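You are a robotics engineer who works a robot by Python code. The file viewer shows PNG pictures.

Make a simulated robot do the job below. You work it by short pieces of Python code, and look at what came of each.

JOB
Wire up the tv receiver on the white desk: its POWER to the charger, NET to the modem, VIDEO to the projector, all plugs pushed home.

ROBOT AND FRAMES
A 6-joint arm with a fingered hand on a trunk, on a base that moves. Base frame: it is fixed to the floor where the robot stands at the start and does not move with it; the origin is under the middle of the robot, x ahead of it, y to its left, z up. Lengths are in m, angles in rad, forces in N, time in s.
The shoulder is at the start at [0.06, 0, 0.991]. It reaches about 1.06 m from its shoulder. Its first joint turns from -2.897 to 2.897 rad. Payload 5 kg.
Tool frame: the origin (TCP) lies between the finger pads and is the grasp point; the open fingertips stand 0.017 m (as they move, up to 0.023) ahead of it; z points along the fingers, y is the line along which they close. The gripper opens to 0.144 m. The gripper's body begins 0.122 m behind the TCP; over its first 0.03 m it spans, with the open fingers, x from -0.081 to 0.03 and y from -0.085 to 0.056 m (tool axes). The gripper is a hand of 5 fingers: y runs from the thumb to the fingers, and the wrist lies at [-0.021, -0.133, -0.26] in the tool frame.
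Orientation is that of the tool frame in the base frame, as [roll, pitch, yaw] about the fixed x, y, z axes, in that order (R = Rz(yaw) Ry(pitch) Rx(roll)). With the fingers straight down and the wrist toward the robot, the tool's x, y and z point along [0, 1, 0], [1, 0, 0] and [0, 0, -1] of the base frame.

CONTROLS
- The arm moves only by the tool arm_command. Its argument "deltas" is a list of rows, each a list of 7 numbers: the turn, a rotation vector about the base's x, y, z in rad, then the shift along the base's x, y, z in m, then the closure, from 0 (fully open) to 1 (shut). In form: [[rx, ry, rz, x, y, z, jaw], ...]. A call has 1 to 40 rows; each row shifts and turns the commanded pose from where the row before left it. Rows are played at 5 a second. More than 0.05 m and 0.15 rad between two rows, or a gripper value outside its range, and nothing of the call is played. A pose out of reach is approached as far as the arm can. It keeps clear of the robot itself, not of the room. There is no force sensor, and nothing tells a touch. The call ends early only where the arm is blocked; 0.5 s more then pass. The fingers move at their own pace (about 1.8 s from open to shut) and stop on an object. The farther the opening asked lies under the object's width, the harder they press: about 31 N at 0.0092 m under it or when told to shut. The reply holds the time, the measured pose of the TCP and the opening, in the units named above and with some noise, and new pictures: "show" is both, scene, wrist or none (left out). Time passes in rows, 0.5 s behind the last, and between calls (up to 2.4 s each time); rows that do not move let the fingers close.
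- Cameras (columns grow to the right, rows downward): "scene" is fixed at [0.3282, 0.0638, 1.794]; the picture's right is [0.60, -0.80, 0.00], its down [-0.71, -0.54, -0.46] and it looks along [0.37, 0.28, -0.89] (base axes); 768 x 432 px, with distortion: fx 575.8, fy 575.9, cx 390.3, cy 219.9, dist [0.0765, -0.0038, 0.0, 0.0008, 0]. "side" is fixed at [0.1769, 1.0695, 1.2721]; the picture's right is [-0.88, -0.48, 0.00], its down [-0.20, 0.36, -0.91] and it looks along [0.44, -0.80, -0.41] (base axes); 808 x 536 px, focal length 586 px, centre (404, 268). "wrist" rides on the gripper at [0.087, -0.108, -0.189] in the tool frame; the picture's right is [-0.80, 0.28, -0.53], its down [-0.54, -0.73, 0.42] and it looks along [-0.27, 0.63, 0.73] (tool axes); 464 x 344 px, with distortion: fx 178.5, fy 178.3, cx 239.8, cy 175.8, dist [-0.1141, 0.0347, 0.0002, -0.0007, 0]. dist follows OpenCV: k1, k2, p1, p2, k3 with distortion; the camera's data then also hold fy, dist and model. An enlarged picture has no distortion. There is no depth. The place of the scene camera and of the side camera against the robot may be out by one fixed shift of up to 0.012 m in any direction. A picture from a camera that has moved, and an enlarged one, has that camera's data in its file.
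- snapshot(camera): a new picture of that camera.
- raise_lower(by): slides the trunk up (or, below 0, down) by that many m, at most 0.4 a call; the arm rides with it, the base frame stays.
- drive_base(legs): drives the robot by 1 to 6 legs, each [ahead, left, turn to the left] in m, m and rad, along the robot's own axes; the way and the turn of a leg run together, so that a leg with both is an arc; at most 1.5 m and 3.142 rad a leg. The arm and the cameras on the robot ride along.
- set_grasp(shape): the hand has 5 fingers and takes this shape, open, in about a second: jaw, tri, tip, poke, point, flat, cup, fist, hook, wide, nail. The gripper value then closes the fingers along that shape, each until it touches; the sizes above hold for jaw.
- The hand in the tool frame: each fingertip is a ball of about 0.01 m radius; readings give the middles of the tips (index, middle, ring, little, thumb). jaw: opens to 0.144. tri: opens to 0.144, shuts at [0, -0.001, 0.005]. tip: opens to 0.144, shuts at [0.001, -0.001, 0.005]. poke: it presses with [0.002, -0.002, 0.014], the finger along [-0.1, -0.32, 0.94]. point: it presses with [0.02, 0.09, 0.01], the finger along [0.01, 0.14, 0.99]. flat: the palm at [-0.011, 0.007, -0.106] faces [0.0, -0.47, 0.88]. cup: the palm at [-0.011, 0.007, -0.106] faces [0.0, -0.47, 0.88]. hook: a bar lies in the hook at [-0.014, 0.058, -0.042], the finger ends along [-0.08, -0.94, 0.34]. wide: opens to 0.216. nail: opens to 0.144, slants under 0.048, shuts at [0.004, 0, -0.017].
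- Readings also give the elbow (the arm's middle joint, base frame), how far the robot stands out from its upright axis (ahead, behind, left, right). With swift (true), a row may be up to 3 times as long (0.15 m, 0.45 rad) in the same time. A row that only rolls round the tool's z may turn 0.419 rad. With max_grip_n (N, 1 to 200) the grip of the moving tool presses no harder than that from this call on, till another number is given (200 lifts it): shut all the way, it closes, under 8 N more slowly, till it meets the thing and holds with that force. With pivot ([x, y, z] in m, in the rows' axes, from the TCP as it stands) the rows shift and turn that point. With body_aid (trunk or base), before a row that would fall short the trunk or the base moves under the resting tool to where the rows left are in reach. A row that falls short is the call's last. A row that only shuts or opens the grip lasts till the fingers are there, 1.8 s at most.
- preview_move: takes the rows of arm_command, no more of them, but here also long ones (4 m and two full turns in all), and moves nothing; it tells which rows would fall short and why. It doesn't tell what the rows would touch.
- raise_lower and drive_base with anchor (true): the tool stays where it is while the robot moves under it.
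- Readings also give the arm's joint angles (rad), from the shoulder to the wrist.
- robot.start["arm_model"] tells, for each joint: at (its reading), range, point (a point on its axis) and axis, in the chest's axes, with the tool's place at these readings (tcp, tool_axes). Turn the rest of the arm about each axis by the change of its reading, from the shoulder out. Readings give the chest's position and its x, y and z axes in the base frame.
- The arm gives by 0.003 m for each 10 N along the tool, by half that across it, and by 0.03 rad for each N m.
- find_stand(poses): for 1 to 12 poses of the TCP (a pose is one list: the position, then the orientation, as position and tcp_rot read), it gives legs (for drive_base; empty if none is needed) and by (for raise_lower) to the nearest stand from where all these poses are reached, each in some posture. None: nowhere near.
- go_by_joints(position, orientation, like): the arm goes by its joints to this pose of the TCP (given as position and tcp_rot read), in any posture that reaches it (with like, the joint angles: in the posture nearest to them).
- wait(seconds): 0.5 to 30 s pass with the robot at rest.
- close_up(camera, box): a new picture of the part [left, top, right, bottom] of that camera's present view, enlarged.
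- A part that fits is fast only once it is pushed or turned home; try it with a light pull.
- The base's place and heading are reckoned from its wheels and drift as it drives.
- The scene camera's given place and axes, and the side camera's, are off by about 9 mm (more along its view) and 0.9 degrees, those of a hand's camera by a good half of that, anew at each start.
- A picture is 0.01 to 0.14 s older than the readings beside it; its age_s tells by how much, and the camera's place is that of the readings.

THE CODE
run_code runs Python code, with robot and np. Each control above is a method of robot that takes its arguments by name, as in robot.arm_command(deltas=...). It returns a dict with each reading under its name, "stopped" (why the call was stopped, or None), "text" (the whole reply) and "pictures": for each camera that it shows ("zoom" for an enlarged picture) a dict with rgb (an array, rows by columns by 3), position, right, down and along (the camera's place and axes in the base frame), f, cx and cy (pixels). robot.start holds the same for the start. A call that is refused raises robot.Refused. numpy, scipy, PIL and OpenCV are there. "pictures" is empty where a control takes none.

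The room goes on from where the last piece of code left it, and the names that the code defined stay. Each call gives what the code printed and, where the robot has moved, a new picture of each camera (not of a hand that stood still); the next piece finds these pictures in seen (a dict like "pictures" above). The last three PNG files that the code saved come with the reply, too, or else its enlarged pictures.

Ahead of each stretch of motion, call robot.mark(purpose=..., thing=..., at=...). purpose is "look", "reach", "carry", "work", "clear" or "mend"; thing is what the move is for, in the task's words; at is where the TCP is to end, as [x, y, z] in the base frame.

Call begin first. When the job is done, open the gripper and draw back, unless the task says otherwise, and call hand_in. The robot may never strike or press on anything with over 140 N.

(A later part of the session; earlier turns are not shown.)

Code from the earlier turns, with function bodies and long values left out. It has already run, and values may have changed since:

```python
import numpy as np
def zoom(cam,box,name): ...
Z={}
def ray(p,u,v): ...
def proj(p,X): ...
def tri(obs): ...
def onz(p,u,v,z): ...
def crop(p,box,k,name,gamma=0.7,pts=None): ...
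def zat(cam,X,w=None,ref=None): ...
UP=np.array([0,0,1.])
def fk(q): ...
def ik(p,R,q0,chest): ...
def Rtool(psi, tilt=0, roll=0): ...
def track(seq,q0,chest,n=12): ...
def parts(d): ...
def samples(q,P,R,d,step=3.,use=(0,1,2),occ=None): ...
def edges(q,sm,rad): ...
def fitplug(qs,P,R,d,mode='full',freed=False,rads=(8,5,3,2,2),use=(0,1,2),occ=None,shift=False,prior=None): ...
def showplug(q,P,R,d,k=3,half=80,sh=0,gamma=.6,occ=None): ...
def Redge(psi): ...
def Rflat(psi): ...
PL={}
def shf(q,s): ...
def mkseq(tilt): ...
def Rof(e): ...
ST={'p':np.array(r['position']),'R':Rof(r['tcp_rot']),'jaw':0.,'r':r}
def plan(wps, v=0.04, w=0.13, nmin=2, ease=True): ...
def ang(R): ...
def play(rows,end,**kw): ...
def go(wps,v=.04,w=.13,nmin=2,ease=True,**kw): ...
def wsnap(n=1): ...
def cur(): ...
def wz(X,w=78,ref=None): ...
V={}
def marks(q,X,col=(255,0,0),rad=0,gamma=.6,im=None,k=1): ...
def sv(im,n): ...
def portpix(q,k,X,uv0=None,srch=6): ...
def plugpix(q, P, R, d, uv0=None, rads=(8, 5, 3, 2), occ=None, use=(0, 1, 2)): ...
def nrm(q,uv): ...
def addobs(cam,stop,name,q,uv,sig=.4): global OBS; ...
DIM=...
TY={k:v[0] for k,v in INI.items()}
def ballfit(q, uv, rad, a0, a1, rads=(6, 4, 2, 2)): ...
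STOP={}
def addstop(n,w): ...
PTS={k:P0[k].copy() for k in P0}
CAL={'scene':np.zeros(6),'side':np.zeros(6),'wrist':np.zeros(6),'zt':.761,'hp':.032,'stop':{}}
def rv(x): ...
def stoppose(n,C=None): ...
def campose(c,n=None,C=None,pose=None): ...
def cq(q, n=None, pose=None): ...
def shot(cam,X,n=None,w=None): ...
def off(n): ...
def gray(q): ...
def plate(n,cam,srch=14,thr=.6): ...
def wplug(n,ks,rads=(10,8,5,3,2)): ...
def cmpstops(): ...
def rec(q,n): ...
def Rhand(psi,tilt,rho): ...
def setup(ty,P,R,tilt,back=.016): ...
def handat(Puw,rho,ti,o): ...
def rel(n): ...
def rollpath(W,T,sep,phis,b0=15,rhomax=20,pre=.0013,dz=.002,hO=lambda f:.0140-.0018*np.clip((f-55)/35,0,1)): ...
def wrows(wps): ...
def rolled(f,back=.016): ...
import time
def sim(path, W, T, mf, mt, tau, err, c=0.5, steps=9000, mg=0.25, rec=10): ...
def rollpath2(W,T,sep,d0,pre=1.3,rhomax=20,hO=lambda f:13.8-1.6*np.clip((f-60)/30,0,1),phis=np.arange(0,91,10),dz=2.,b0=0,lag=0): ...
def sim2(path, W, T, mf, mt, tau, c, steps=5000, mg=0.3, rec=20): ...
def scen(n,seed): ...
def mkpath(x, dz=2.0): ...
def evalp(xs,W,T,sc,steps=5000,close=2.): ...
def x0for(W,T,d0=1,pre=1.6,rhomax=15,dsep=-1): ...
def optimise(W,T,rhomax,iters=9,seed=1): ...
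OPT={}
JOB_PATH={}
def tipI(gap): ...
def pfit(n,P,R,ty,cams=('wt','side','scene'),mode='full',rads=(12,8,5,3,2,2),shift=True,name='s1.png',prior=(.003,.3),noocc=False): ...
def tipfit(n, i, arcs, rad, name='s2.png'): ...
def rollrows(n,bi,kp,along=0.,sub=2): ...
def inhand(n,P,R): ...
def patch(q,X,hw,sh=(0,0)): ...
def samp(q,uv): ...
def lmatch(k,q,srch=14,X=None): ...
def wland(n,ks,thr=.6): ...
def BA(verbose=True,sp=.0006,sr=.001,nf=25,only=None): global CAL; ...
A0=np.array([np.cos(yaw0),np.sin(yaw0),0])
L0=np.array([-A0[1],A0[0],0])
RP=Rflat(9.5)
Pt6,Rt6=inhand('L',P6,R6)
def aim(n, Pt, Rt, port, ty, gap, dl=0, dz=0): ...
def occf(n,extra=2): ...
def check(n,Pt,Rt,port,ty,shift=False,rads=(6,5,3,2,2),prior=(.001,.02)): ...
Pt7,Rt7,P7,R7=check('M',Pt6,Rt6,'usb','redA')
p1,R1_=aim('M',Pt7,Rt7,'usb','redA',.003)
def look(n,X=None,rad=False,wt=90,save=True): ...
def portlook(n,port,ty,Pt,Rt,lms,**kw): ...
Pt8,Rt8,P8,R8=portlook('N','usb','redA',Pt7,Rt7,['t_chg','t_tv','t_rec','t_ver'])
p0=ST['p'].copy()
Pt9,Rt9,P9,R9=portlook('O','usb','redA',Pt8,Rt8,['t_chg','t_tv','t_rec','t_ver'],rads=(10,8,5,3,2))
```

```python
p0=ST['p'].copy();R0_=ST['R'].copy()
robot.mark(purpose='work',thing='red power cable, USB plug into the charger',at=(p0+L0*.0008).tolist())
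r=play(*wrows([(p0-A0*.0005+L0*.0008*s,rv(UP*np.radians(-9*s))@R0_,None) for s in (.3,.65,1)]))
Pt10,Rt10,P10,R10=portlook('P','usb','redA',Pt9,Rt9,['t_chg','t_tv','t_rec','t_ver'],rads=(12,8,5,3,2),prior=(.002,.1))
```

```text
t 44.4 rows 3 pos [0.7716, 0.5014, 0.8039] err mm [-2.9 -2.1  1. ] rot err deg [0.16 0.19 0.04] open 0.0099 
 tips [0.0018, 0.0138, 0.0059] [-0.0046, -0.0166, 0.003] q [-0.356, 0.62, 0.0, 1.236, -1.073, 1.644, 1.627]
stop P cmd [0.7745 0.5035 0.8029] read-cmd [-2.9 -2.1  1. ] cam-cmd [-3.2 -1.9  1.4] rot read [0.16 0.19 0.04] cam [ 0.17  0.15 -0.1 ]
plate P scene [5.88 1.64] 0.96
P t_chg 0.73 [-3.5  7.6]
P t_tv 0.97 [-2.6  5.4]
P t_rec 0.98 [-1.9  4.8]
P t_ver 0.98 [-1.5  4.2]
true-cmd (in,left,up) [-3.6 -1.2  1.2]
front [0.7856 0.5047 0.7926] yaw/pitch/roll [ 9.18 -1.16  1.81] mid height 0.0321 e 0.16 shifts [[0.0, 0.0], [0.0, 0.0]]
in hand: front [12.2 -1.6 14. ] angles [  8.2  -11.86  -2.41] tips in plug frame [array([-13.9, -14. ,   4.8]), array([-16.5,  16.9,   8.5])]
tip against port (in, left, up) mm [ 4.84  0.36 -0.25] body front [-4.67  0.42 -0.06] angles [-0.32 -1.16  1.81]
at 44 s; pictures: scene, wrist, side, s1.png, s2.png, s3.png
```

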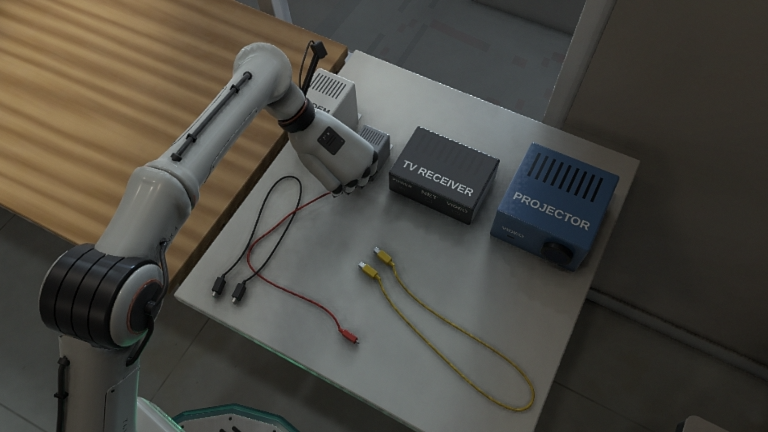

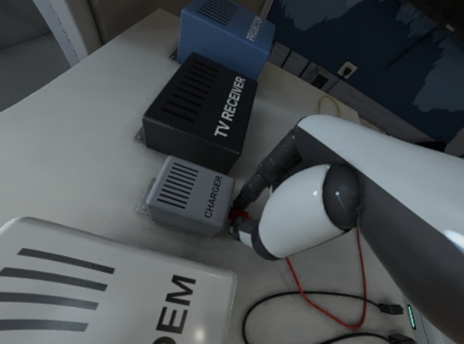

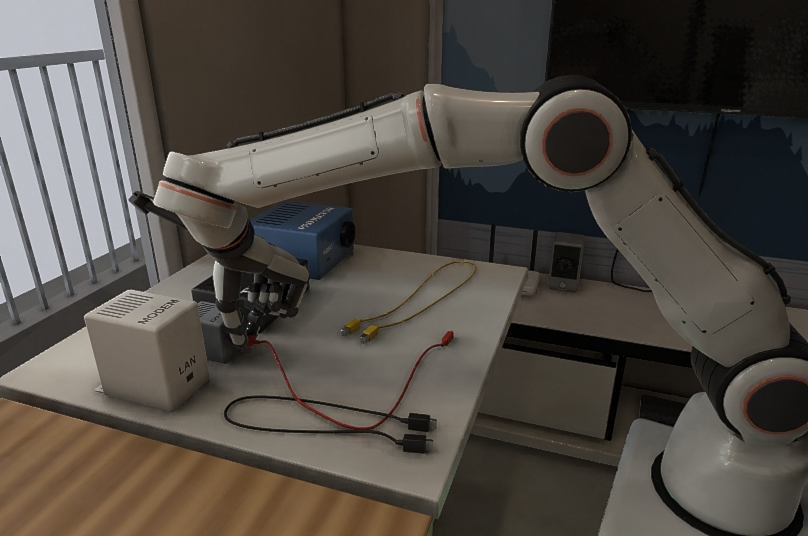

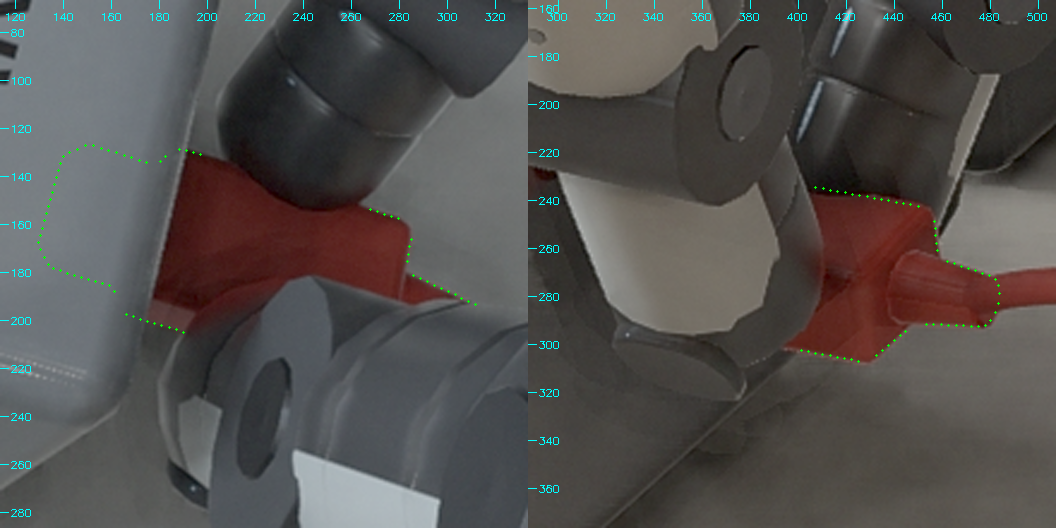

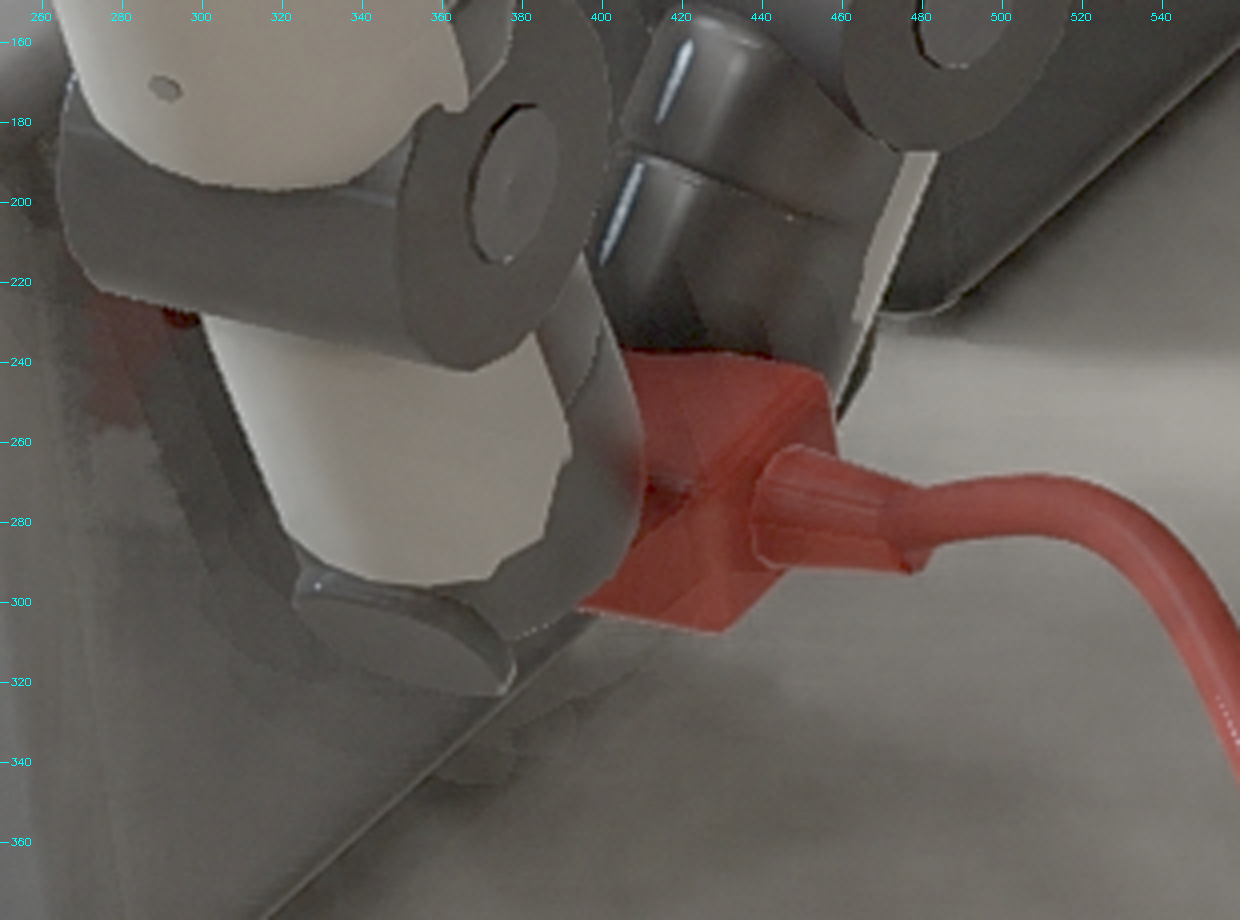

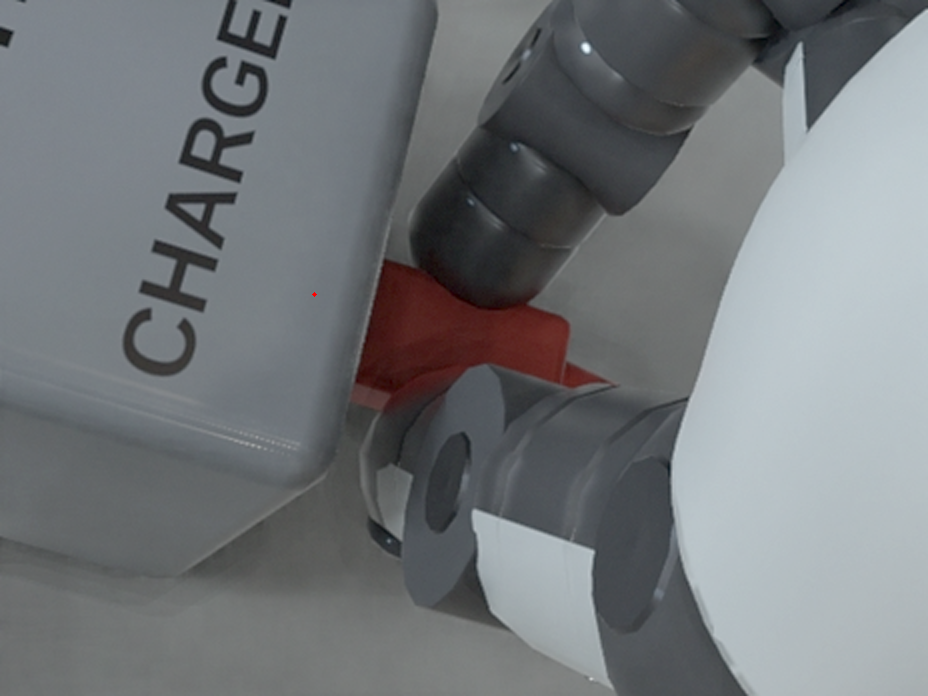

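```python
p,R=stoppose('P');qs=cq(Z['s1']);print('modem corner in tool',R.T@(onz(qs,320,216,PTS['t_mod'][2])-p),'charger corners',R.T@(onz(qs,391,306,PTS['t_chg'][2])-p),R.T@(onz(qs,474,343,PTS['t_chg'][2])-p))
p0=ST['p'].copy();R0_=ST['R'].copy()
robot.mark(purpose='work',thing='red power cable, USB plug into the charger',at=(p0+A0*.003).tolist())
r=play(*wrows([(p0+A0*.003*s-UP*.0005*s,rv(UP*np.radians(-1.5*s))@R0_,None) for s in (0,.35,.7,1)]),max_grip_n=200)
Pt11,Rt11,P11,R11=portlook('Q','usb','redA',Pt10,Rt10,['t_chg','t_tv','t_rec','t_ver'],rads=(12,8,5,3,2),prior=(.002,.1))
```

```text
modem corner in tool [ 0.0262 -0.079  -0.0758] charger corners [ 0.0219 -0.033  -0.02  ] [ 0.0308  0.0211 -0.0239]
t 45.5 rows 4 pos [0.7728, 0.5032, 0.8041] err mm [-4.7 -0.8  1.7] rot err deg [-0.05  0.6   0.24] open 0.009 
 tips [0.0018, 0.0138, 0.0059] [-0.0035, -0.0153, 0.0023] q [-0.36, 0.644, 0.0, 1.196, -1.089, 1.688, 1.618]
stop Q cmd [0.7775 0.504  0.8024] read-cmd [-4.7 -0.8  1.7] cam-cmd [-4.9 -1.2  0.1] rot read [-0.05  0.6   0.24] cam [-0.17  0.52  0.1 ]
plate Q scene [ 4.78 -2.21] 0.97
Q t_chg 0.73 [-5.  12.1]
Q t_tv 0.98 [-4.7 11.3]
Q t_rec 0.98 [-4.2 10.3]
Q t_ver 0.98 [-3.8  9.6]
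true-cmd (in,left,up) [-5.  -0.5  1.8]
front [0.7872 0.5054 0.7929] yaw/pitch/roll [ 8.22 -0.68  0.26] mid height 0.0323 e 0.12 shifts [[0.0, 0.0], [0.0, 0.0]]
in hand: front [12.4 -1.8 13.7] angles [  8.65 -11.01  -3.56] tips in plug frame [array([-14.1, -14.1,   4.3]), array([-15.6,  15.2,   9.5])]
tip against port (in, left, up) mm [6.54 0.4  0.18] body front [-2.97  0.61  0.29] angles [-1.28 -0.68  0.26]
at 45 s; pictures: scene, wrist, side, s1.png, s2.png, s3.png
```

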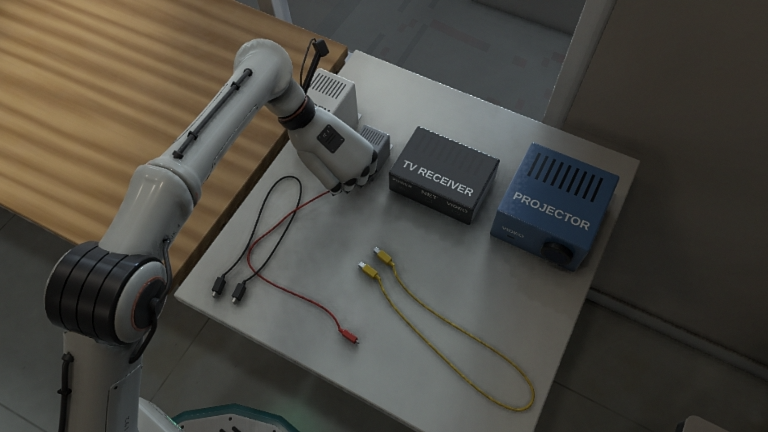

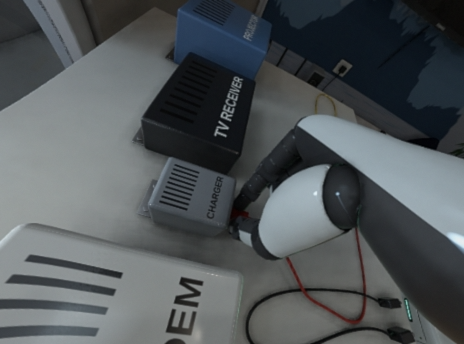

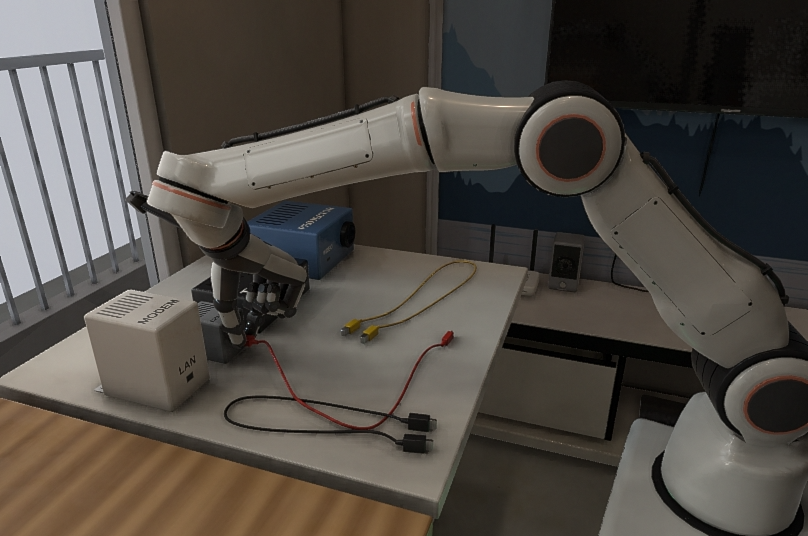

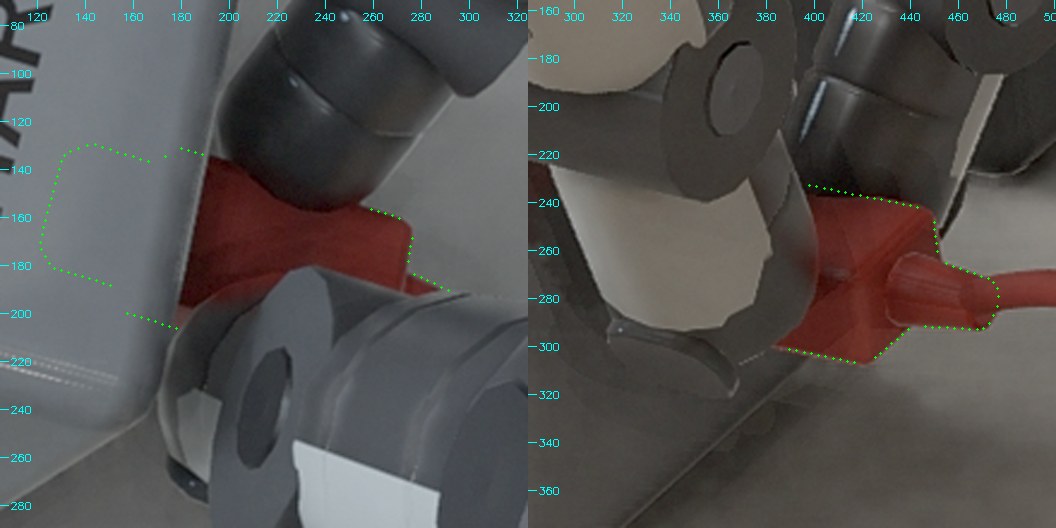

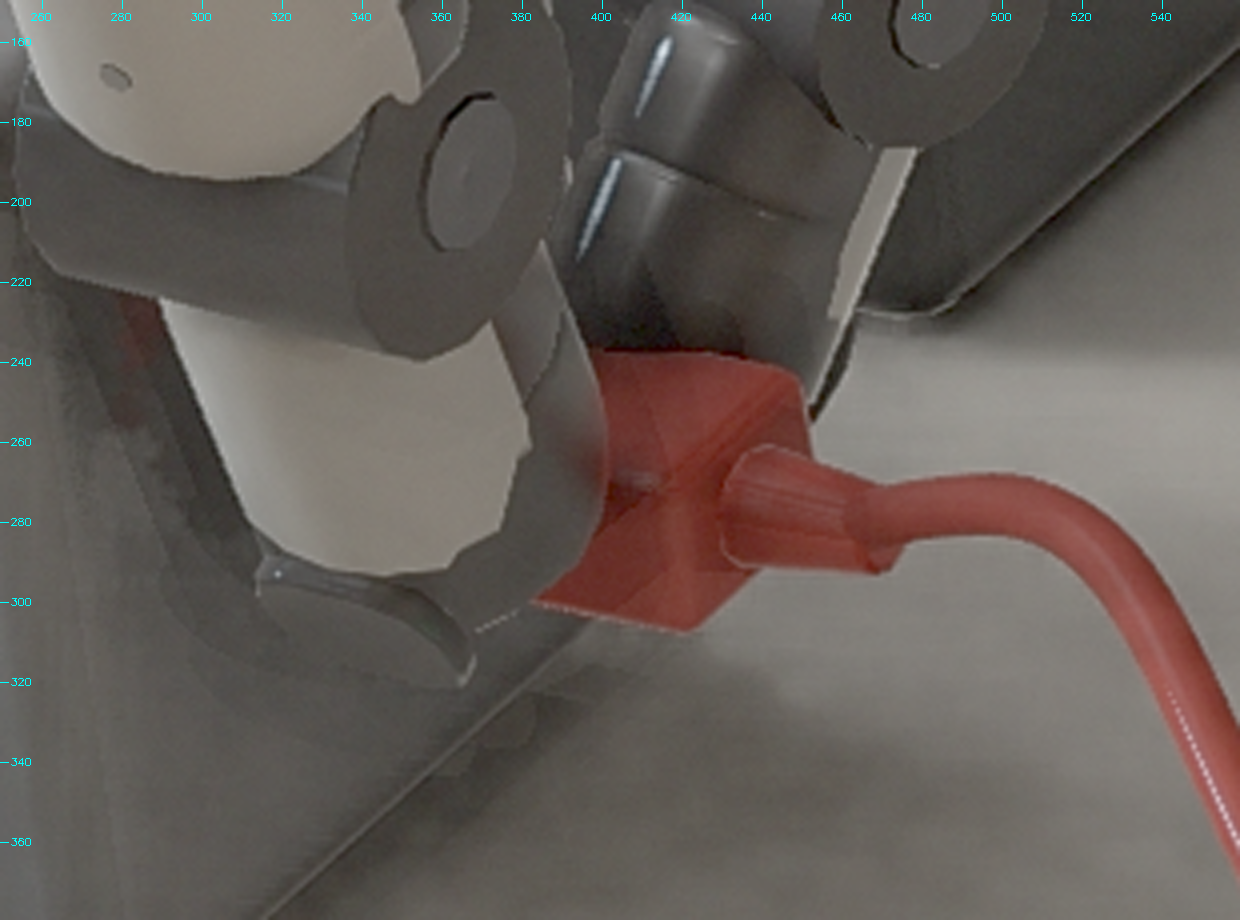

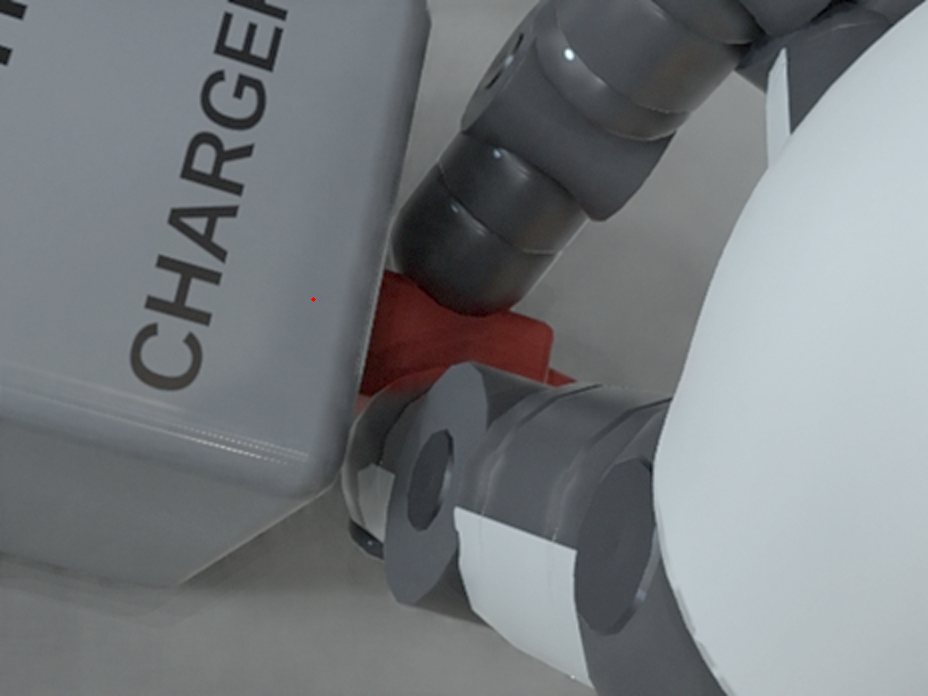

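```python
p0=ST['p'].copy();R0_=ST['R'].copy()
robot.mark(purpose='work',thing='red power cable, USB plug into the charger',at=(p0+A0*.003).tolist())
r=play(*wrows([(p0+A0*.003*s-UP*.0003*s,None,None) for s in (.35,.7,1)]))
Pt12,Rt12,P12,R12=portlook('R','usb','redA',Pt11,Rt11,['t_chg','t_tv','t_rec','t_ver'],rads=(12,8,5,3,2),prior=(.002,.1))
```

```text
t 46.4 rows 3 pos [0.7746, 0.502, 0.8042] err mm [-5.8 -2.5  2.1] rot err deg [-0.05  0.6   0.24] open 0.0089 
 tips [0.0018, 0.0138, 0.0059] [-0.0024, -0.0151, 0.0036] q [-0.358, 0.653, 0.0, 1.185, -1.091, 1.689, 1.613]
stop R cmd [0.7804 0.5045 0.8021] read-cmd [-5.8 -2.5  2.1] cam-cmd [-4.9 -3.9  1.6] rot read [-0.05  0.6   0.24] cam [-0.21  0.5   0.21]
plate R scene [-3.56 -2.61] 0.97
R t_chg 0.72 [ 0.2 -3.6]
R t_tv 0.98 [-1.1 -1. ]
R t_rec 0.98 [-1.3 -0.3]
R t_ver 0.98 [-1.4 -0. ]
true-cmd (in,left,up) [-5.6 -0.7  1.7]
front [0.7907 0.5046 0.792 ] yaw/pitch/roll [ 5.84 -0.63 -2.74] mid height 0.0314 e 0.16 shifts [[0.0, 0.0], [0.0, 0.0]]
in hand: front [13.5 -0.7 14.3] angles [  6.15 -10.79  -6.89] tips in plug frame [array([-14.5, -13.7,   4.2]), array([-16. ,  15. ,   9.8])]
tip against port (in, left, up) mm [ 9.88 -1.25 -0.74] body front [ 0.39 -0.64 -0.64] angles [-3.66 -0.63 -2.74]
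at 46 s; pictures: scene, wrist, side, s1.png, s2.png, s3.png
```

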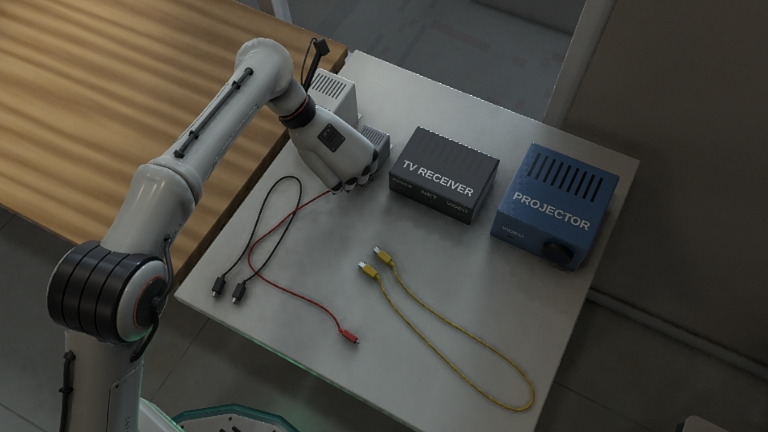

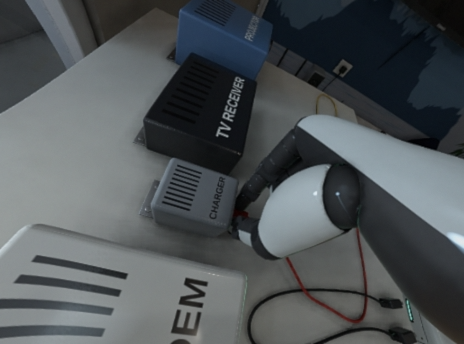

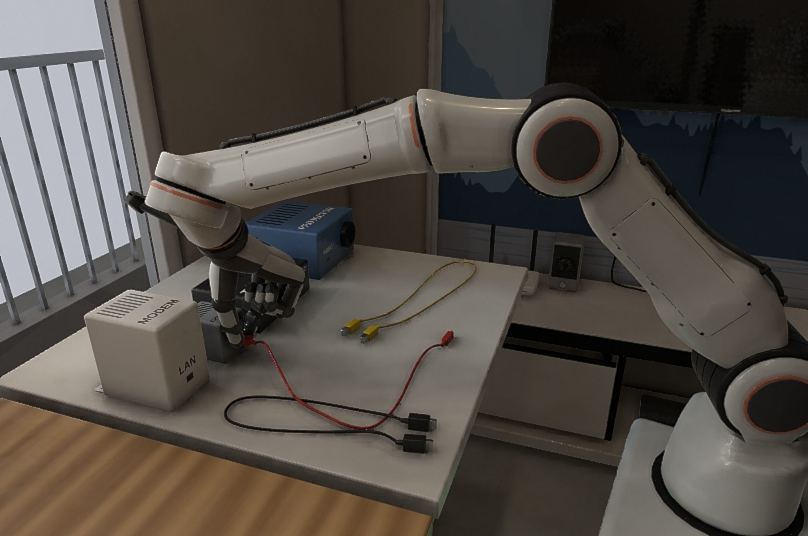

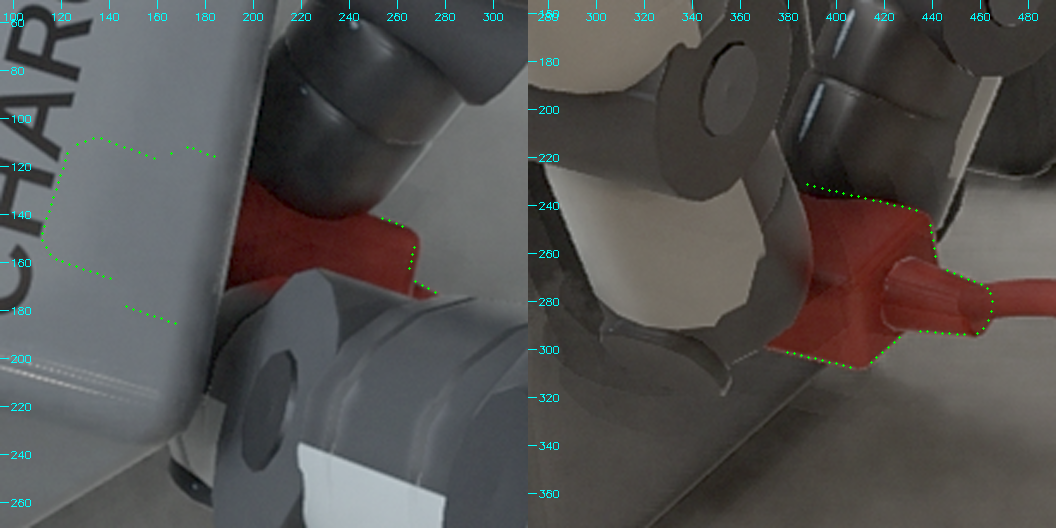

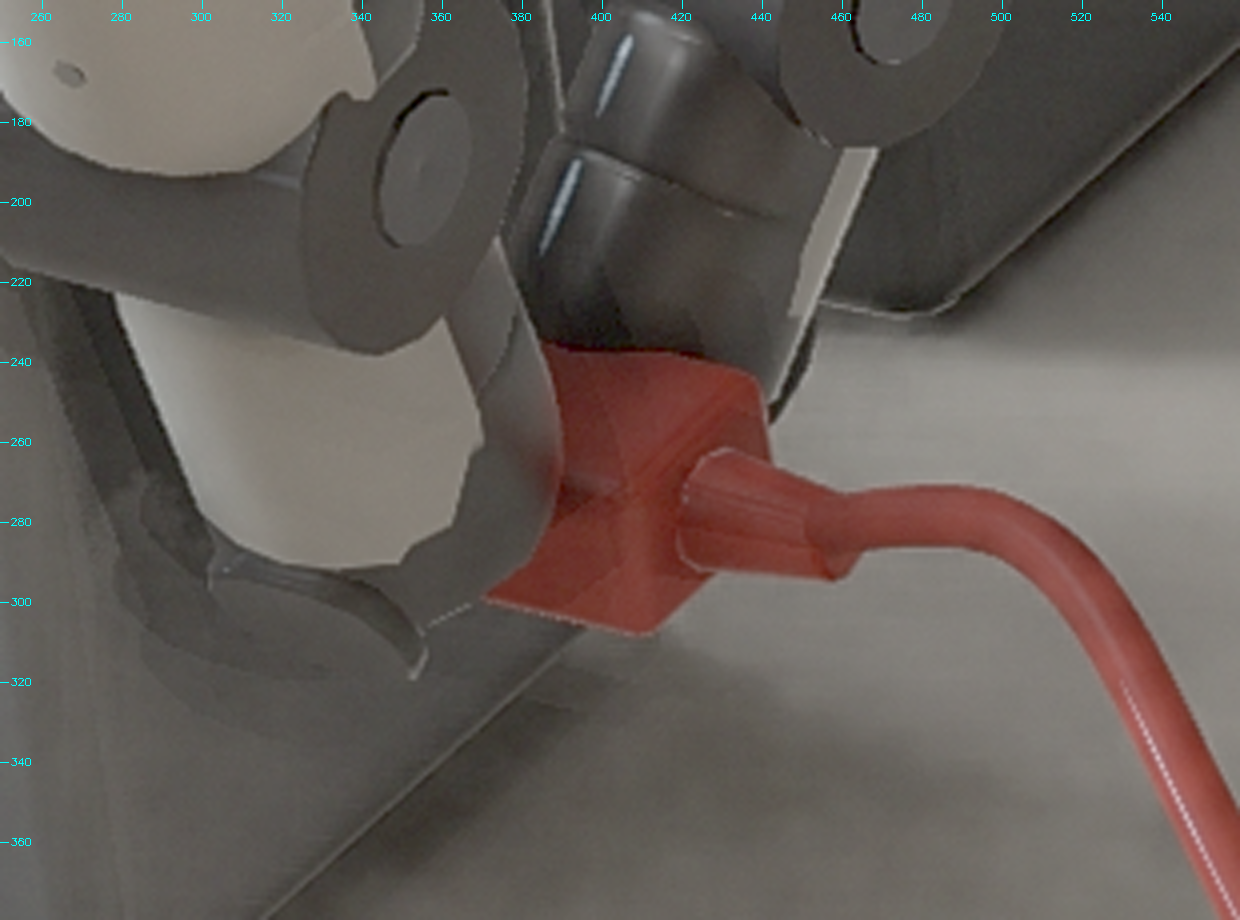

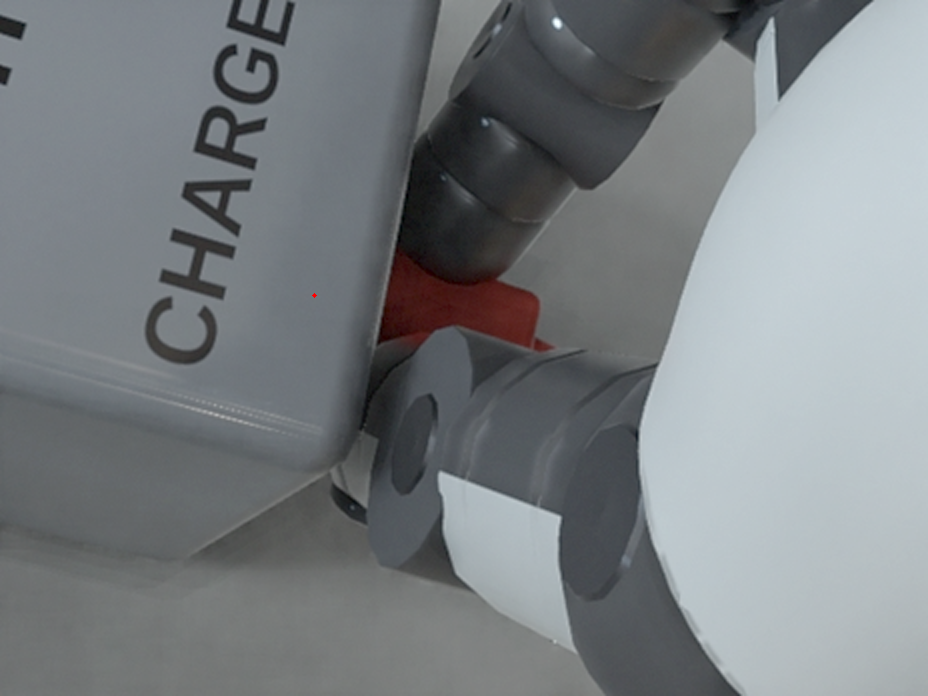

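```python
p0=ST['p'].copy();R0_=ST['R'].copy()
robot.mark(purpose='work',thing='red power cable, USB plug (light pull to check)',at=(p0-A0*.0083).tolist())
r=play(*wrows([(p0-A0*.0083*s+UP*.0013*s,rv(UP*np.radians(6*s))@R0_,None) for s in (.3,.6,.85,1)]))
Pt13,Rt13,P13,R13=portlook('S','usb','redA',Pt12+[.002,0,0],rv([0,0,np.radians(5)])@Rt12,['t_chg','t_tv','t_rec','t_ver'],rads=(12,8,5,3,2),prior=(.002,.1))
```

```text
t 47.4 rows 4 pos [0.7751, 0.4997, 0.8057] err mm [ 2.9 -3.5  2.3] rot err deg [ 0.23 -0.19 -0.44] open 0.0076 
 tips [0.0019, 0.0103, 0.0051] [0.0063, -0.0087, 0.0012] q [-0.351, 0.59, 0.0, 1.276, -1.054, 1.569, 1.604]
stop S cmd [0.7722 0.5032 0.8034] read-cmd [ 2.9 -3.5  2.3] cam-cmd [ 0.9 -3.8  3. ] rot read [ 0.23 -0.19 -0.44] cam [ 0.25 -0.24 -0.46]
plate S scene [ 3.95 -4.29] 0.96
S t_chg 0.73 [4.3 5. ]
S t_tv 0.98 [3.  4.4]
S t_rec 0.98 [2.6 4.1]
S t_ver 0.98 [2.4 3.7]
true-cmd (in,left,up) [ 1.5 -3.   2.9]
front [0.7942 0.5015 0.7893] yaw/pitch/roll [ 8.04  1.04 -6.47] mid height 0.0283 e 0.12 shifts [[0.0, 0.0], [0.0, 0.0]]
in hand: front [16.6  2.4 20.2] angles [  3.01  -9.63 -11.55] tips in plug frame [array([-17.4,  -9.4,  10.6]), array([-12.8,   7.9,  19.1])]
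tip against port (in, left, up) mm [12.86 -4.42 -3.17] body front [ 3.36 -4.18 -3.34] angles [-1.46  1.04 -6.47]
at 47 s; pictures: scene, wrist, side, s1.png, s2.png, s3.png
```

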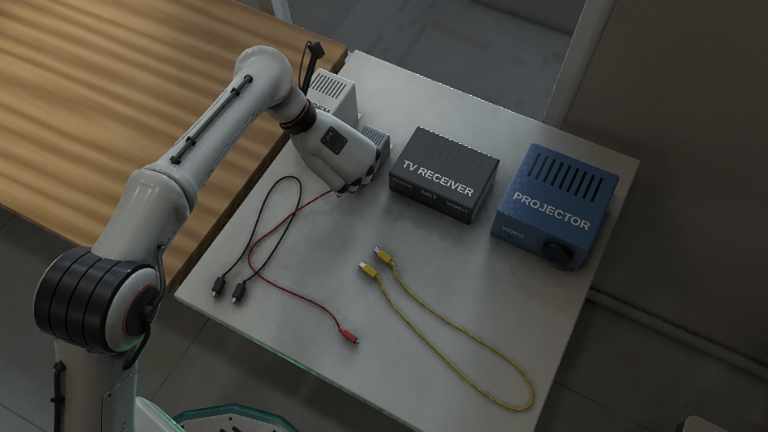

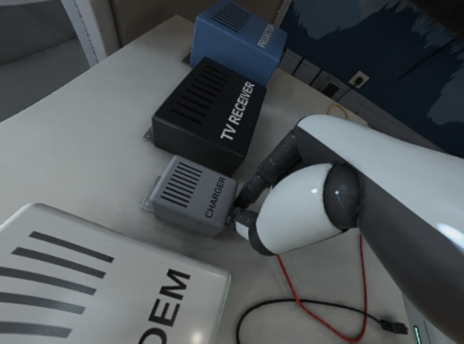

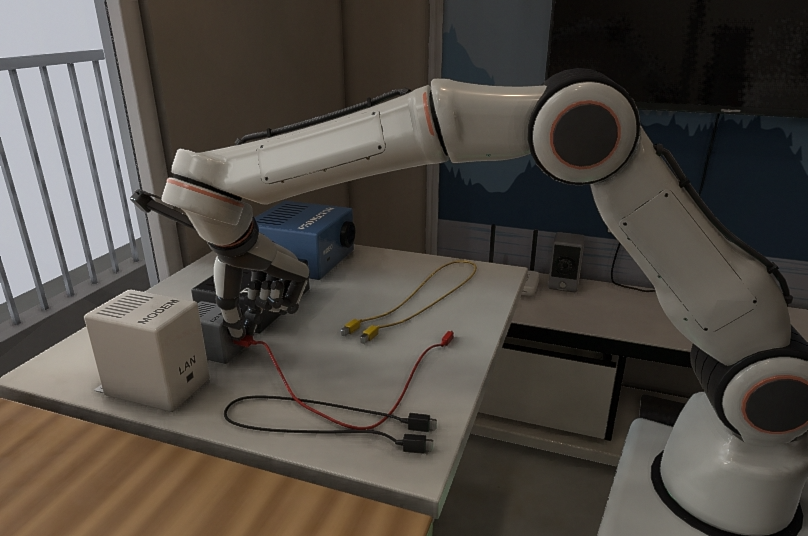

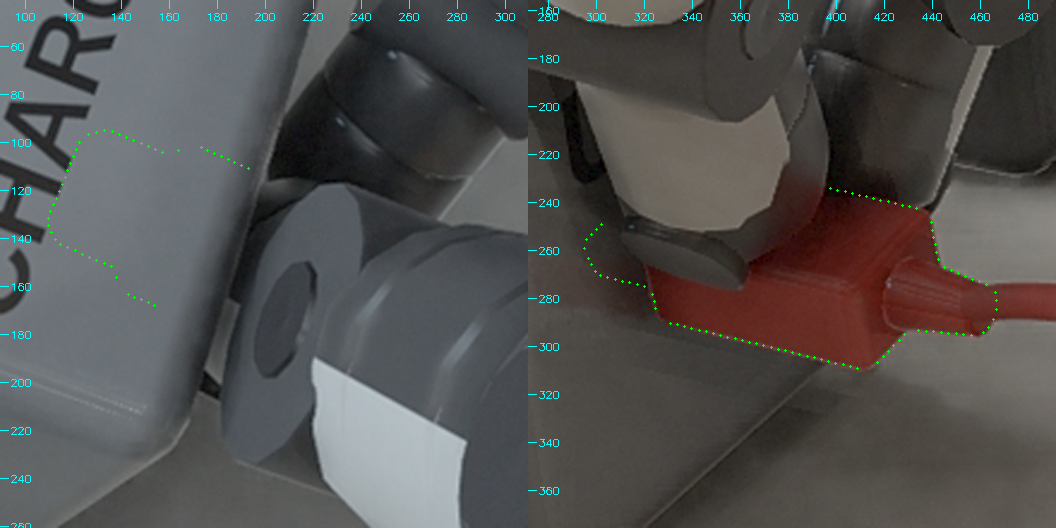

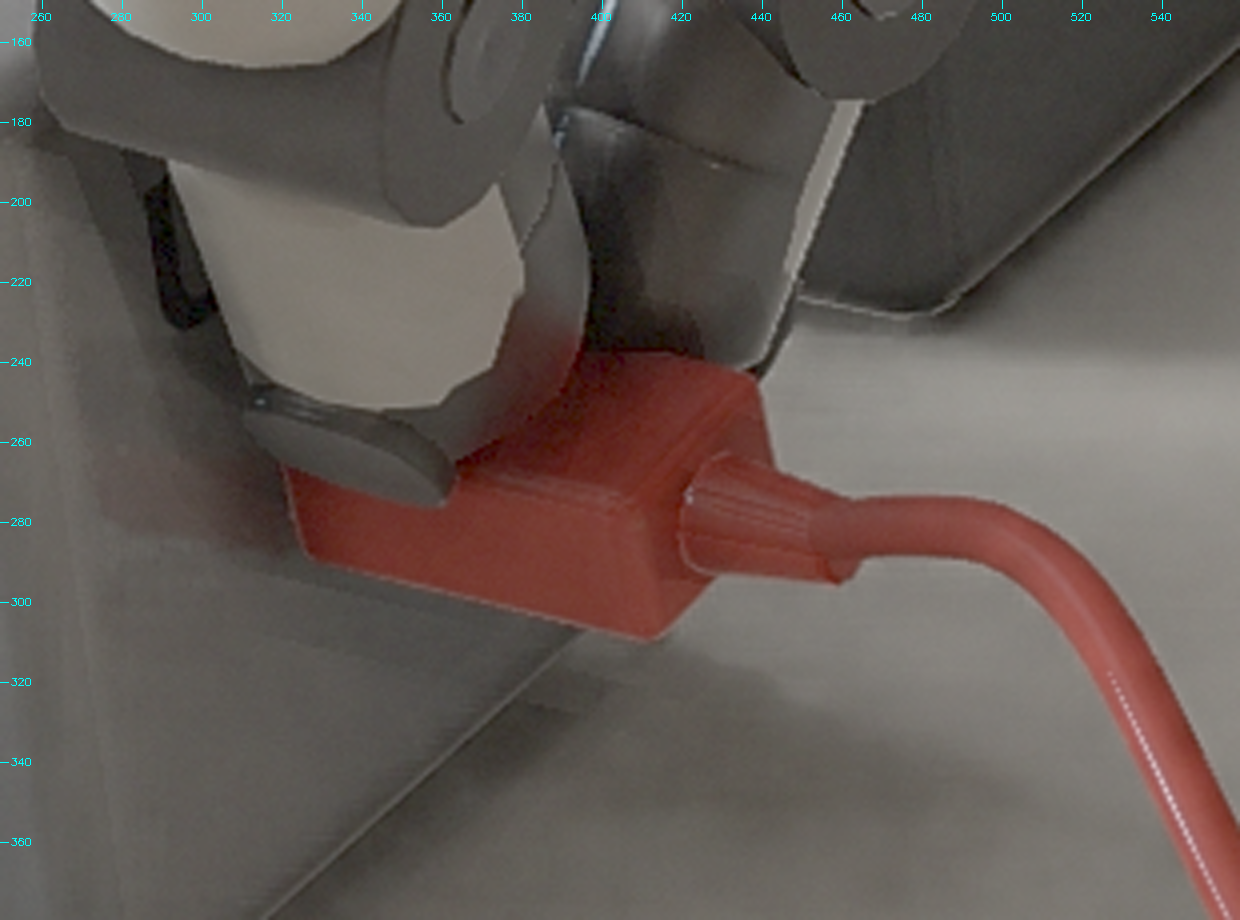

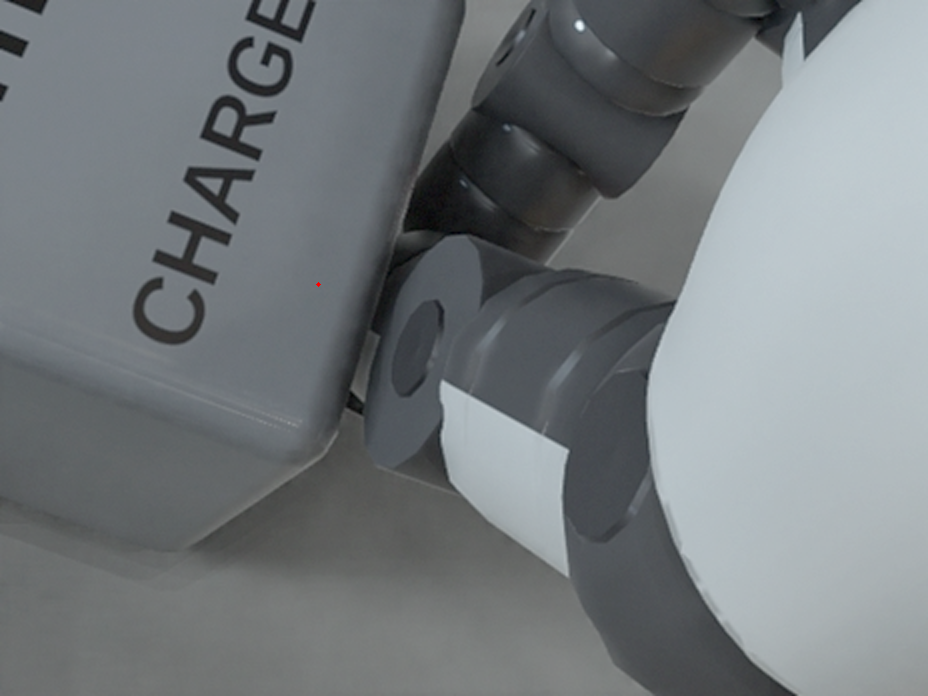

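```python
import inspect
def sim2(path,W,T,mf,mt,tau,c,steps=5000,mg=.3,rec=20):
    f4=np.float32;n=len(mf);path=path.astype(f4);mf=mf.astype(f4);mt=mt.astype(f4);c=c.astype(f4);W=f4(W)+0*c;T=f4(T)+0*c
    Xu=-T/2;Xw=W/2;ph=0*c;hx=T/2-c;hy=W/2-c;cx=np.array([1,1,-1,-1],f4)[:,None]*hx;cy=np.array([1,-1,1,-1],f4)[:,None]*hy
    Bu=path[0,:,[0,2]].copy();Bw=path[0,:,[1,3]].copy();rad=np.array([[9.4],[10.9]],f4);hm=np.array([[11.],[12.5]],f4);kn=f4(15);kb=f4(9);kf=np.array([[16.],[4.5]],f4)
    st=np.zeros((4,n),f4);sb=np.zeros((2,n),f4);g=f4(1/(15*4.2));gr=g/((W*W+T*T)/4);dXu=dXw=dph=0*c;dBu=dBw=0*sb;rho=np.radians(path[0,:,4]);out=[];K=len(path)-1
    kt=(tau*mg/(np.pi/2)).astype(f4);low=0*c;PT=np.ascontiguousarray(path.transpose(0,2,1))
    for it in range(steps+300):
        s=min(it/steps,1)*K;i=min(int(s),K-1);cp=PT[i]*f4(1-(s-i))+PT[i+1]*f4(s-i);r2=cp[4]*f4(np.pi/180);drot=r2-rho;rho=r2
        co,si=np.cos(ph),np.sin(ph);rx=co*cx-si*cy;ry=si*cx+co*cy-c;N=kn*np.maximum(0,-(Xw+ry));m=mt*N
        st=np.minimum(np.maximum(st-kn*(dXu-dph*ry),-m),m);M=(rx*N-ry*st).sum(0)-ph*kt
        du=Bu-Xu;dw=Bw-Xw;lx=co*du+si*dw;ly=co*dw-si*du;ex=lx-np.minimum(np.maximum(lx,-hx),hx);ey=ly-np.minimum(np.maximum(ly,-hy),hy);L=np.sqrt(ex*ex+ey*ey)+f4(1e-6)
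        nx=(co*ex-si*ey)/L;ny=(si*ex+co*ey)/L;Nb=kb*np.maximum(0,rad+c-L);px=du-nx*rad;py=dw-ny*rad
        vt=-ny*(dBu-dXu+dph*py)+nx*(dBw-dXw-dph*px)-drot*rad;m=mf*Nb;sb=np.minimum(np.maximum(sb+kb*vt,-m),m);fx=-nx*Nb-ny*sb;fy=nx*sb-ny*Nb
        M+=(px*fy-py*fx).sum(0);eu=cp[0:3:2]-Bu;ew=cp[1:4:2]-Bw
        eu=eu-(kf*eu).sum(0)/f4(20.5+6.7);ew=ew-(kf*ew).sum(0)/f4(20.5+3.3)
        dXu=(st.sum(0)+fx.sum(0))*g;dXw=(N.sum(0)-f4(mg)+fy.sum(0))*g;dph=M*gr;dBu=(kf*eu-fx)*g*f4(1.5);dBw=(kf*ew-fy+kn*np.maximum(0,hm-Bw))*g*f4(1.5)
        Xu=Xu+dXu;Xw=Xw+dXw;ph=ph+dph;Bu=Bu+dBu;Bw=Bw+dBw
        if s>1.2: low=low+np.maximum(0,1.5-Nb[0])/steps
        if it%(steps//rec)==0 or it==steps+299:out.append(np.stack([-np.degrees(ph),Xu,Xw,Nb[0],Nb[1],lx[0],lx[1],ly[0],ly[1],N.sum(0)],1))
    return np.array(out),low
sc=scen(128,3);sc0=dict(sc,du=sc['du']*.3,dw=sc['dw']*.3+.5,ds=sc['ds']*.2)
cs,o=evalp([JOB_PATH['redA']],15.3,12,sc0,8000,close=0);f=o[-1,0,:,0];print('A as run',np.percentile(f,[5,25,50,75,95]).round(),'corr with mf,mt',np.corrcoef(f,sc['mf'])[0,1].round(2),np.corrcoef(f,sc['mt'])[0,1].round(2),np.median(o[-1,0],0).round(1))
for nm,x in (('avg',JOB_PATH['redC']),('opt',OPT['redC'])):
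    cs,o=evalp([x],12.2,11,sc,8000);f=o[-1,0,:,0];print(nm,np.percentile(f,[2,5,25,50,75]).round(),np.median(o[-1,0],0).round(1))
t0=time.time();OPT['redC']=optimise(12.1,11,13,iters=10,seed=2);print(time.time()-t0)
def tablefit(k,P,R,name='s1.png',rads=(10,8,5,3,2,2),cams=('scene','side'),mode='yaw'):
    qs=[shot(c,P-R[:,0]*.014) for c in cams];ty=TY[k]
    P,R,d,sh,e=fitplug(qs,P,R,DIM[ty],mode,rads=rads,prior=(.004,.3))
    sv(np.hstack([showplug(q,P,R,DIM[ty],2.4,110) for q in qs]),name);print(k,'front',P,'angles',ang(R),'mid height',round((P-R[:,0]*.014)[2]-CAL['zt'],4),round(e,2));return P,R
Pc,Rc=tablefit('redC',PTS['redC']+PL['redC'][1][:,0]*.014,PL['redC'][1],mode='full')
```

```text
A as run [88. 89. 90. 90. 90.] corr with mf,mt 0.05 0.14 [ 89.5   6.    5.7   3.3   4.8  -7.5 -10.4  16.4 -16.8   8.5]
avg [79. 81. 87. 88. 89.] [ 87.9   5.3   5.2  11.9  12.6  -6.9 -10.9  13.9 -13.6   8.9]
opt [81. 85. 87. 88. 89.] [ 87.9   5.5   5.1  12.4  14.4  -7.4 -11.5  13.7 -12.8  11.2]
12.1 11 0.01 1.0 [85. 86. 88. 89.]
12.1 11 0.1 0.988 [73. 77. 84. 87.]
sep 27.5
[[ -1.2  18.5 -28.6  15.8   9.8]
 [ -1.2  15.  -28.6  12.3   9.8]
 [  4.7  15.8 -22.7  13.2   9.6]
 [  8.5  15.  -18.9  12.5   9.2]
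 [ 12.   12.2 -15.5  12.4   3.7]
 [ 14.4  11.7 -13.1  11.3   5.1]
 [ 20.7   9.5  -6.8  11.1   0.9]]
[[  1.5  -5.5   5.6  27.2   0.    4.3 -23.1  12.4   9.7   0. ]
 [  2.2  -5.3   5.7  10.4   0.    3.8 -23.5  14.3   9.9  10.6]
 [  9.5  -4.4   6.   11.2   0.    3.1 -23.4  14.2   6.4  11.8]
 [ 28.9  -2.    7.    9.4   0.    0.2 -22.3  14.4  -1.6  10.7]
 [ 41.8  -0.3   7.1   8.9   0.   -1.7 -20.3  14.5  -6.2  11. ]
 [ 53.1   1.1   6.9   9.5   0.   -3.  -18.1  14.4  -8.8  12.2]
 [ 63.4   2.4   6.5   9.5   0.   -4.  -15.8  14.4 -10.8  12.6]
 [ 70.9   3.3   6.2   8.4   1.7  -5.3 -14.   14.5 -12.2  12. ]
 [ 86.8   5.1   5.1   5.6   5.8  -8.  -11.7  14.3 -13.9  11.1]
 [ 89.9   5.7   5.1   5.2  10.8  -7.8 -11.2  14.4 -13.6  11.2]
 [ 88.9   5.6   5.1  11.8  15.2  -7.7 -11.4  13.6 -12.8  11.4]]
30.188547611236572
redC front [0.5207 0.2954 0.767 ] angles [-87.18   0.09  89.64] mid height 0.0062 0.23
at 47 s; pictures: s1.png
```

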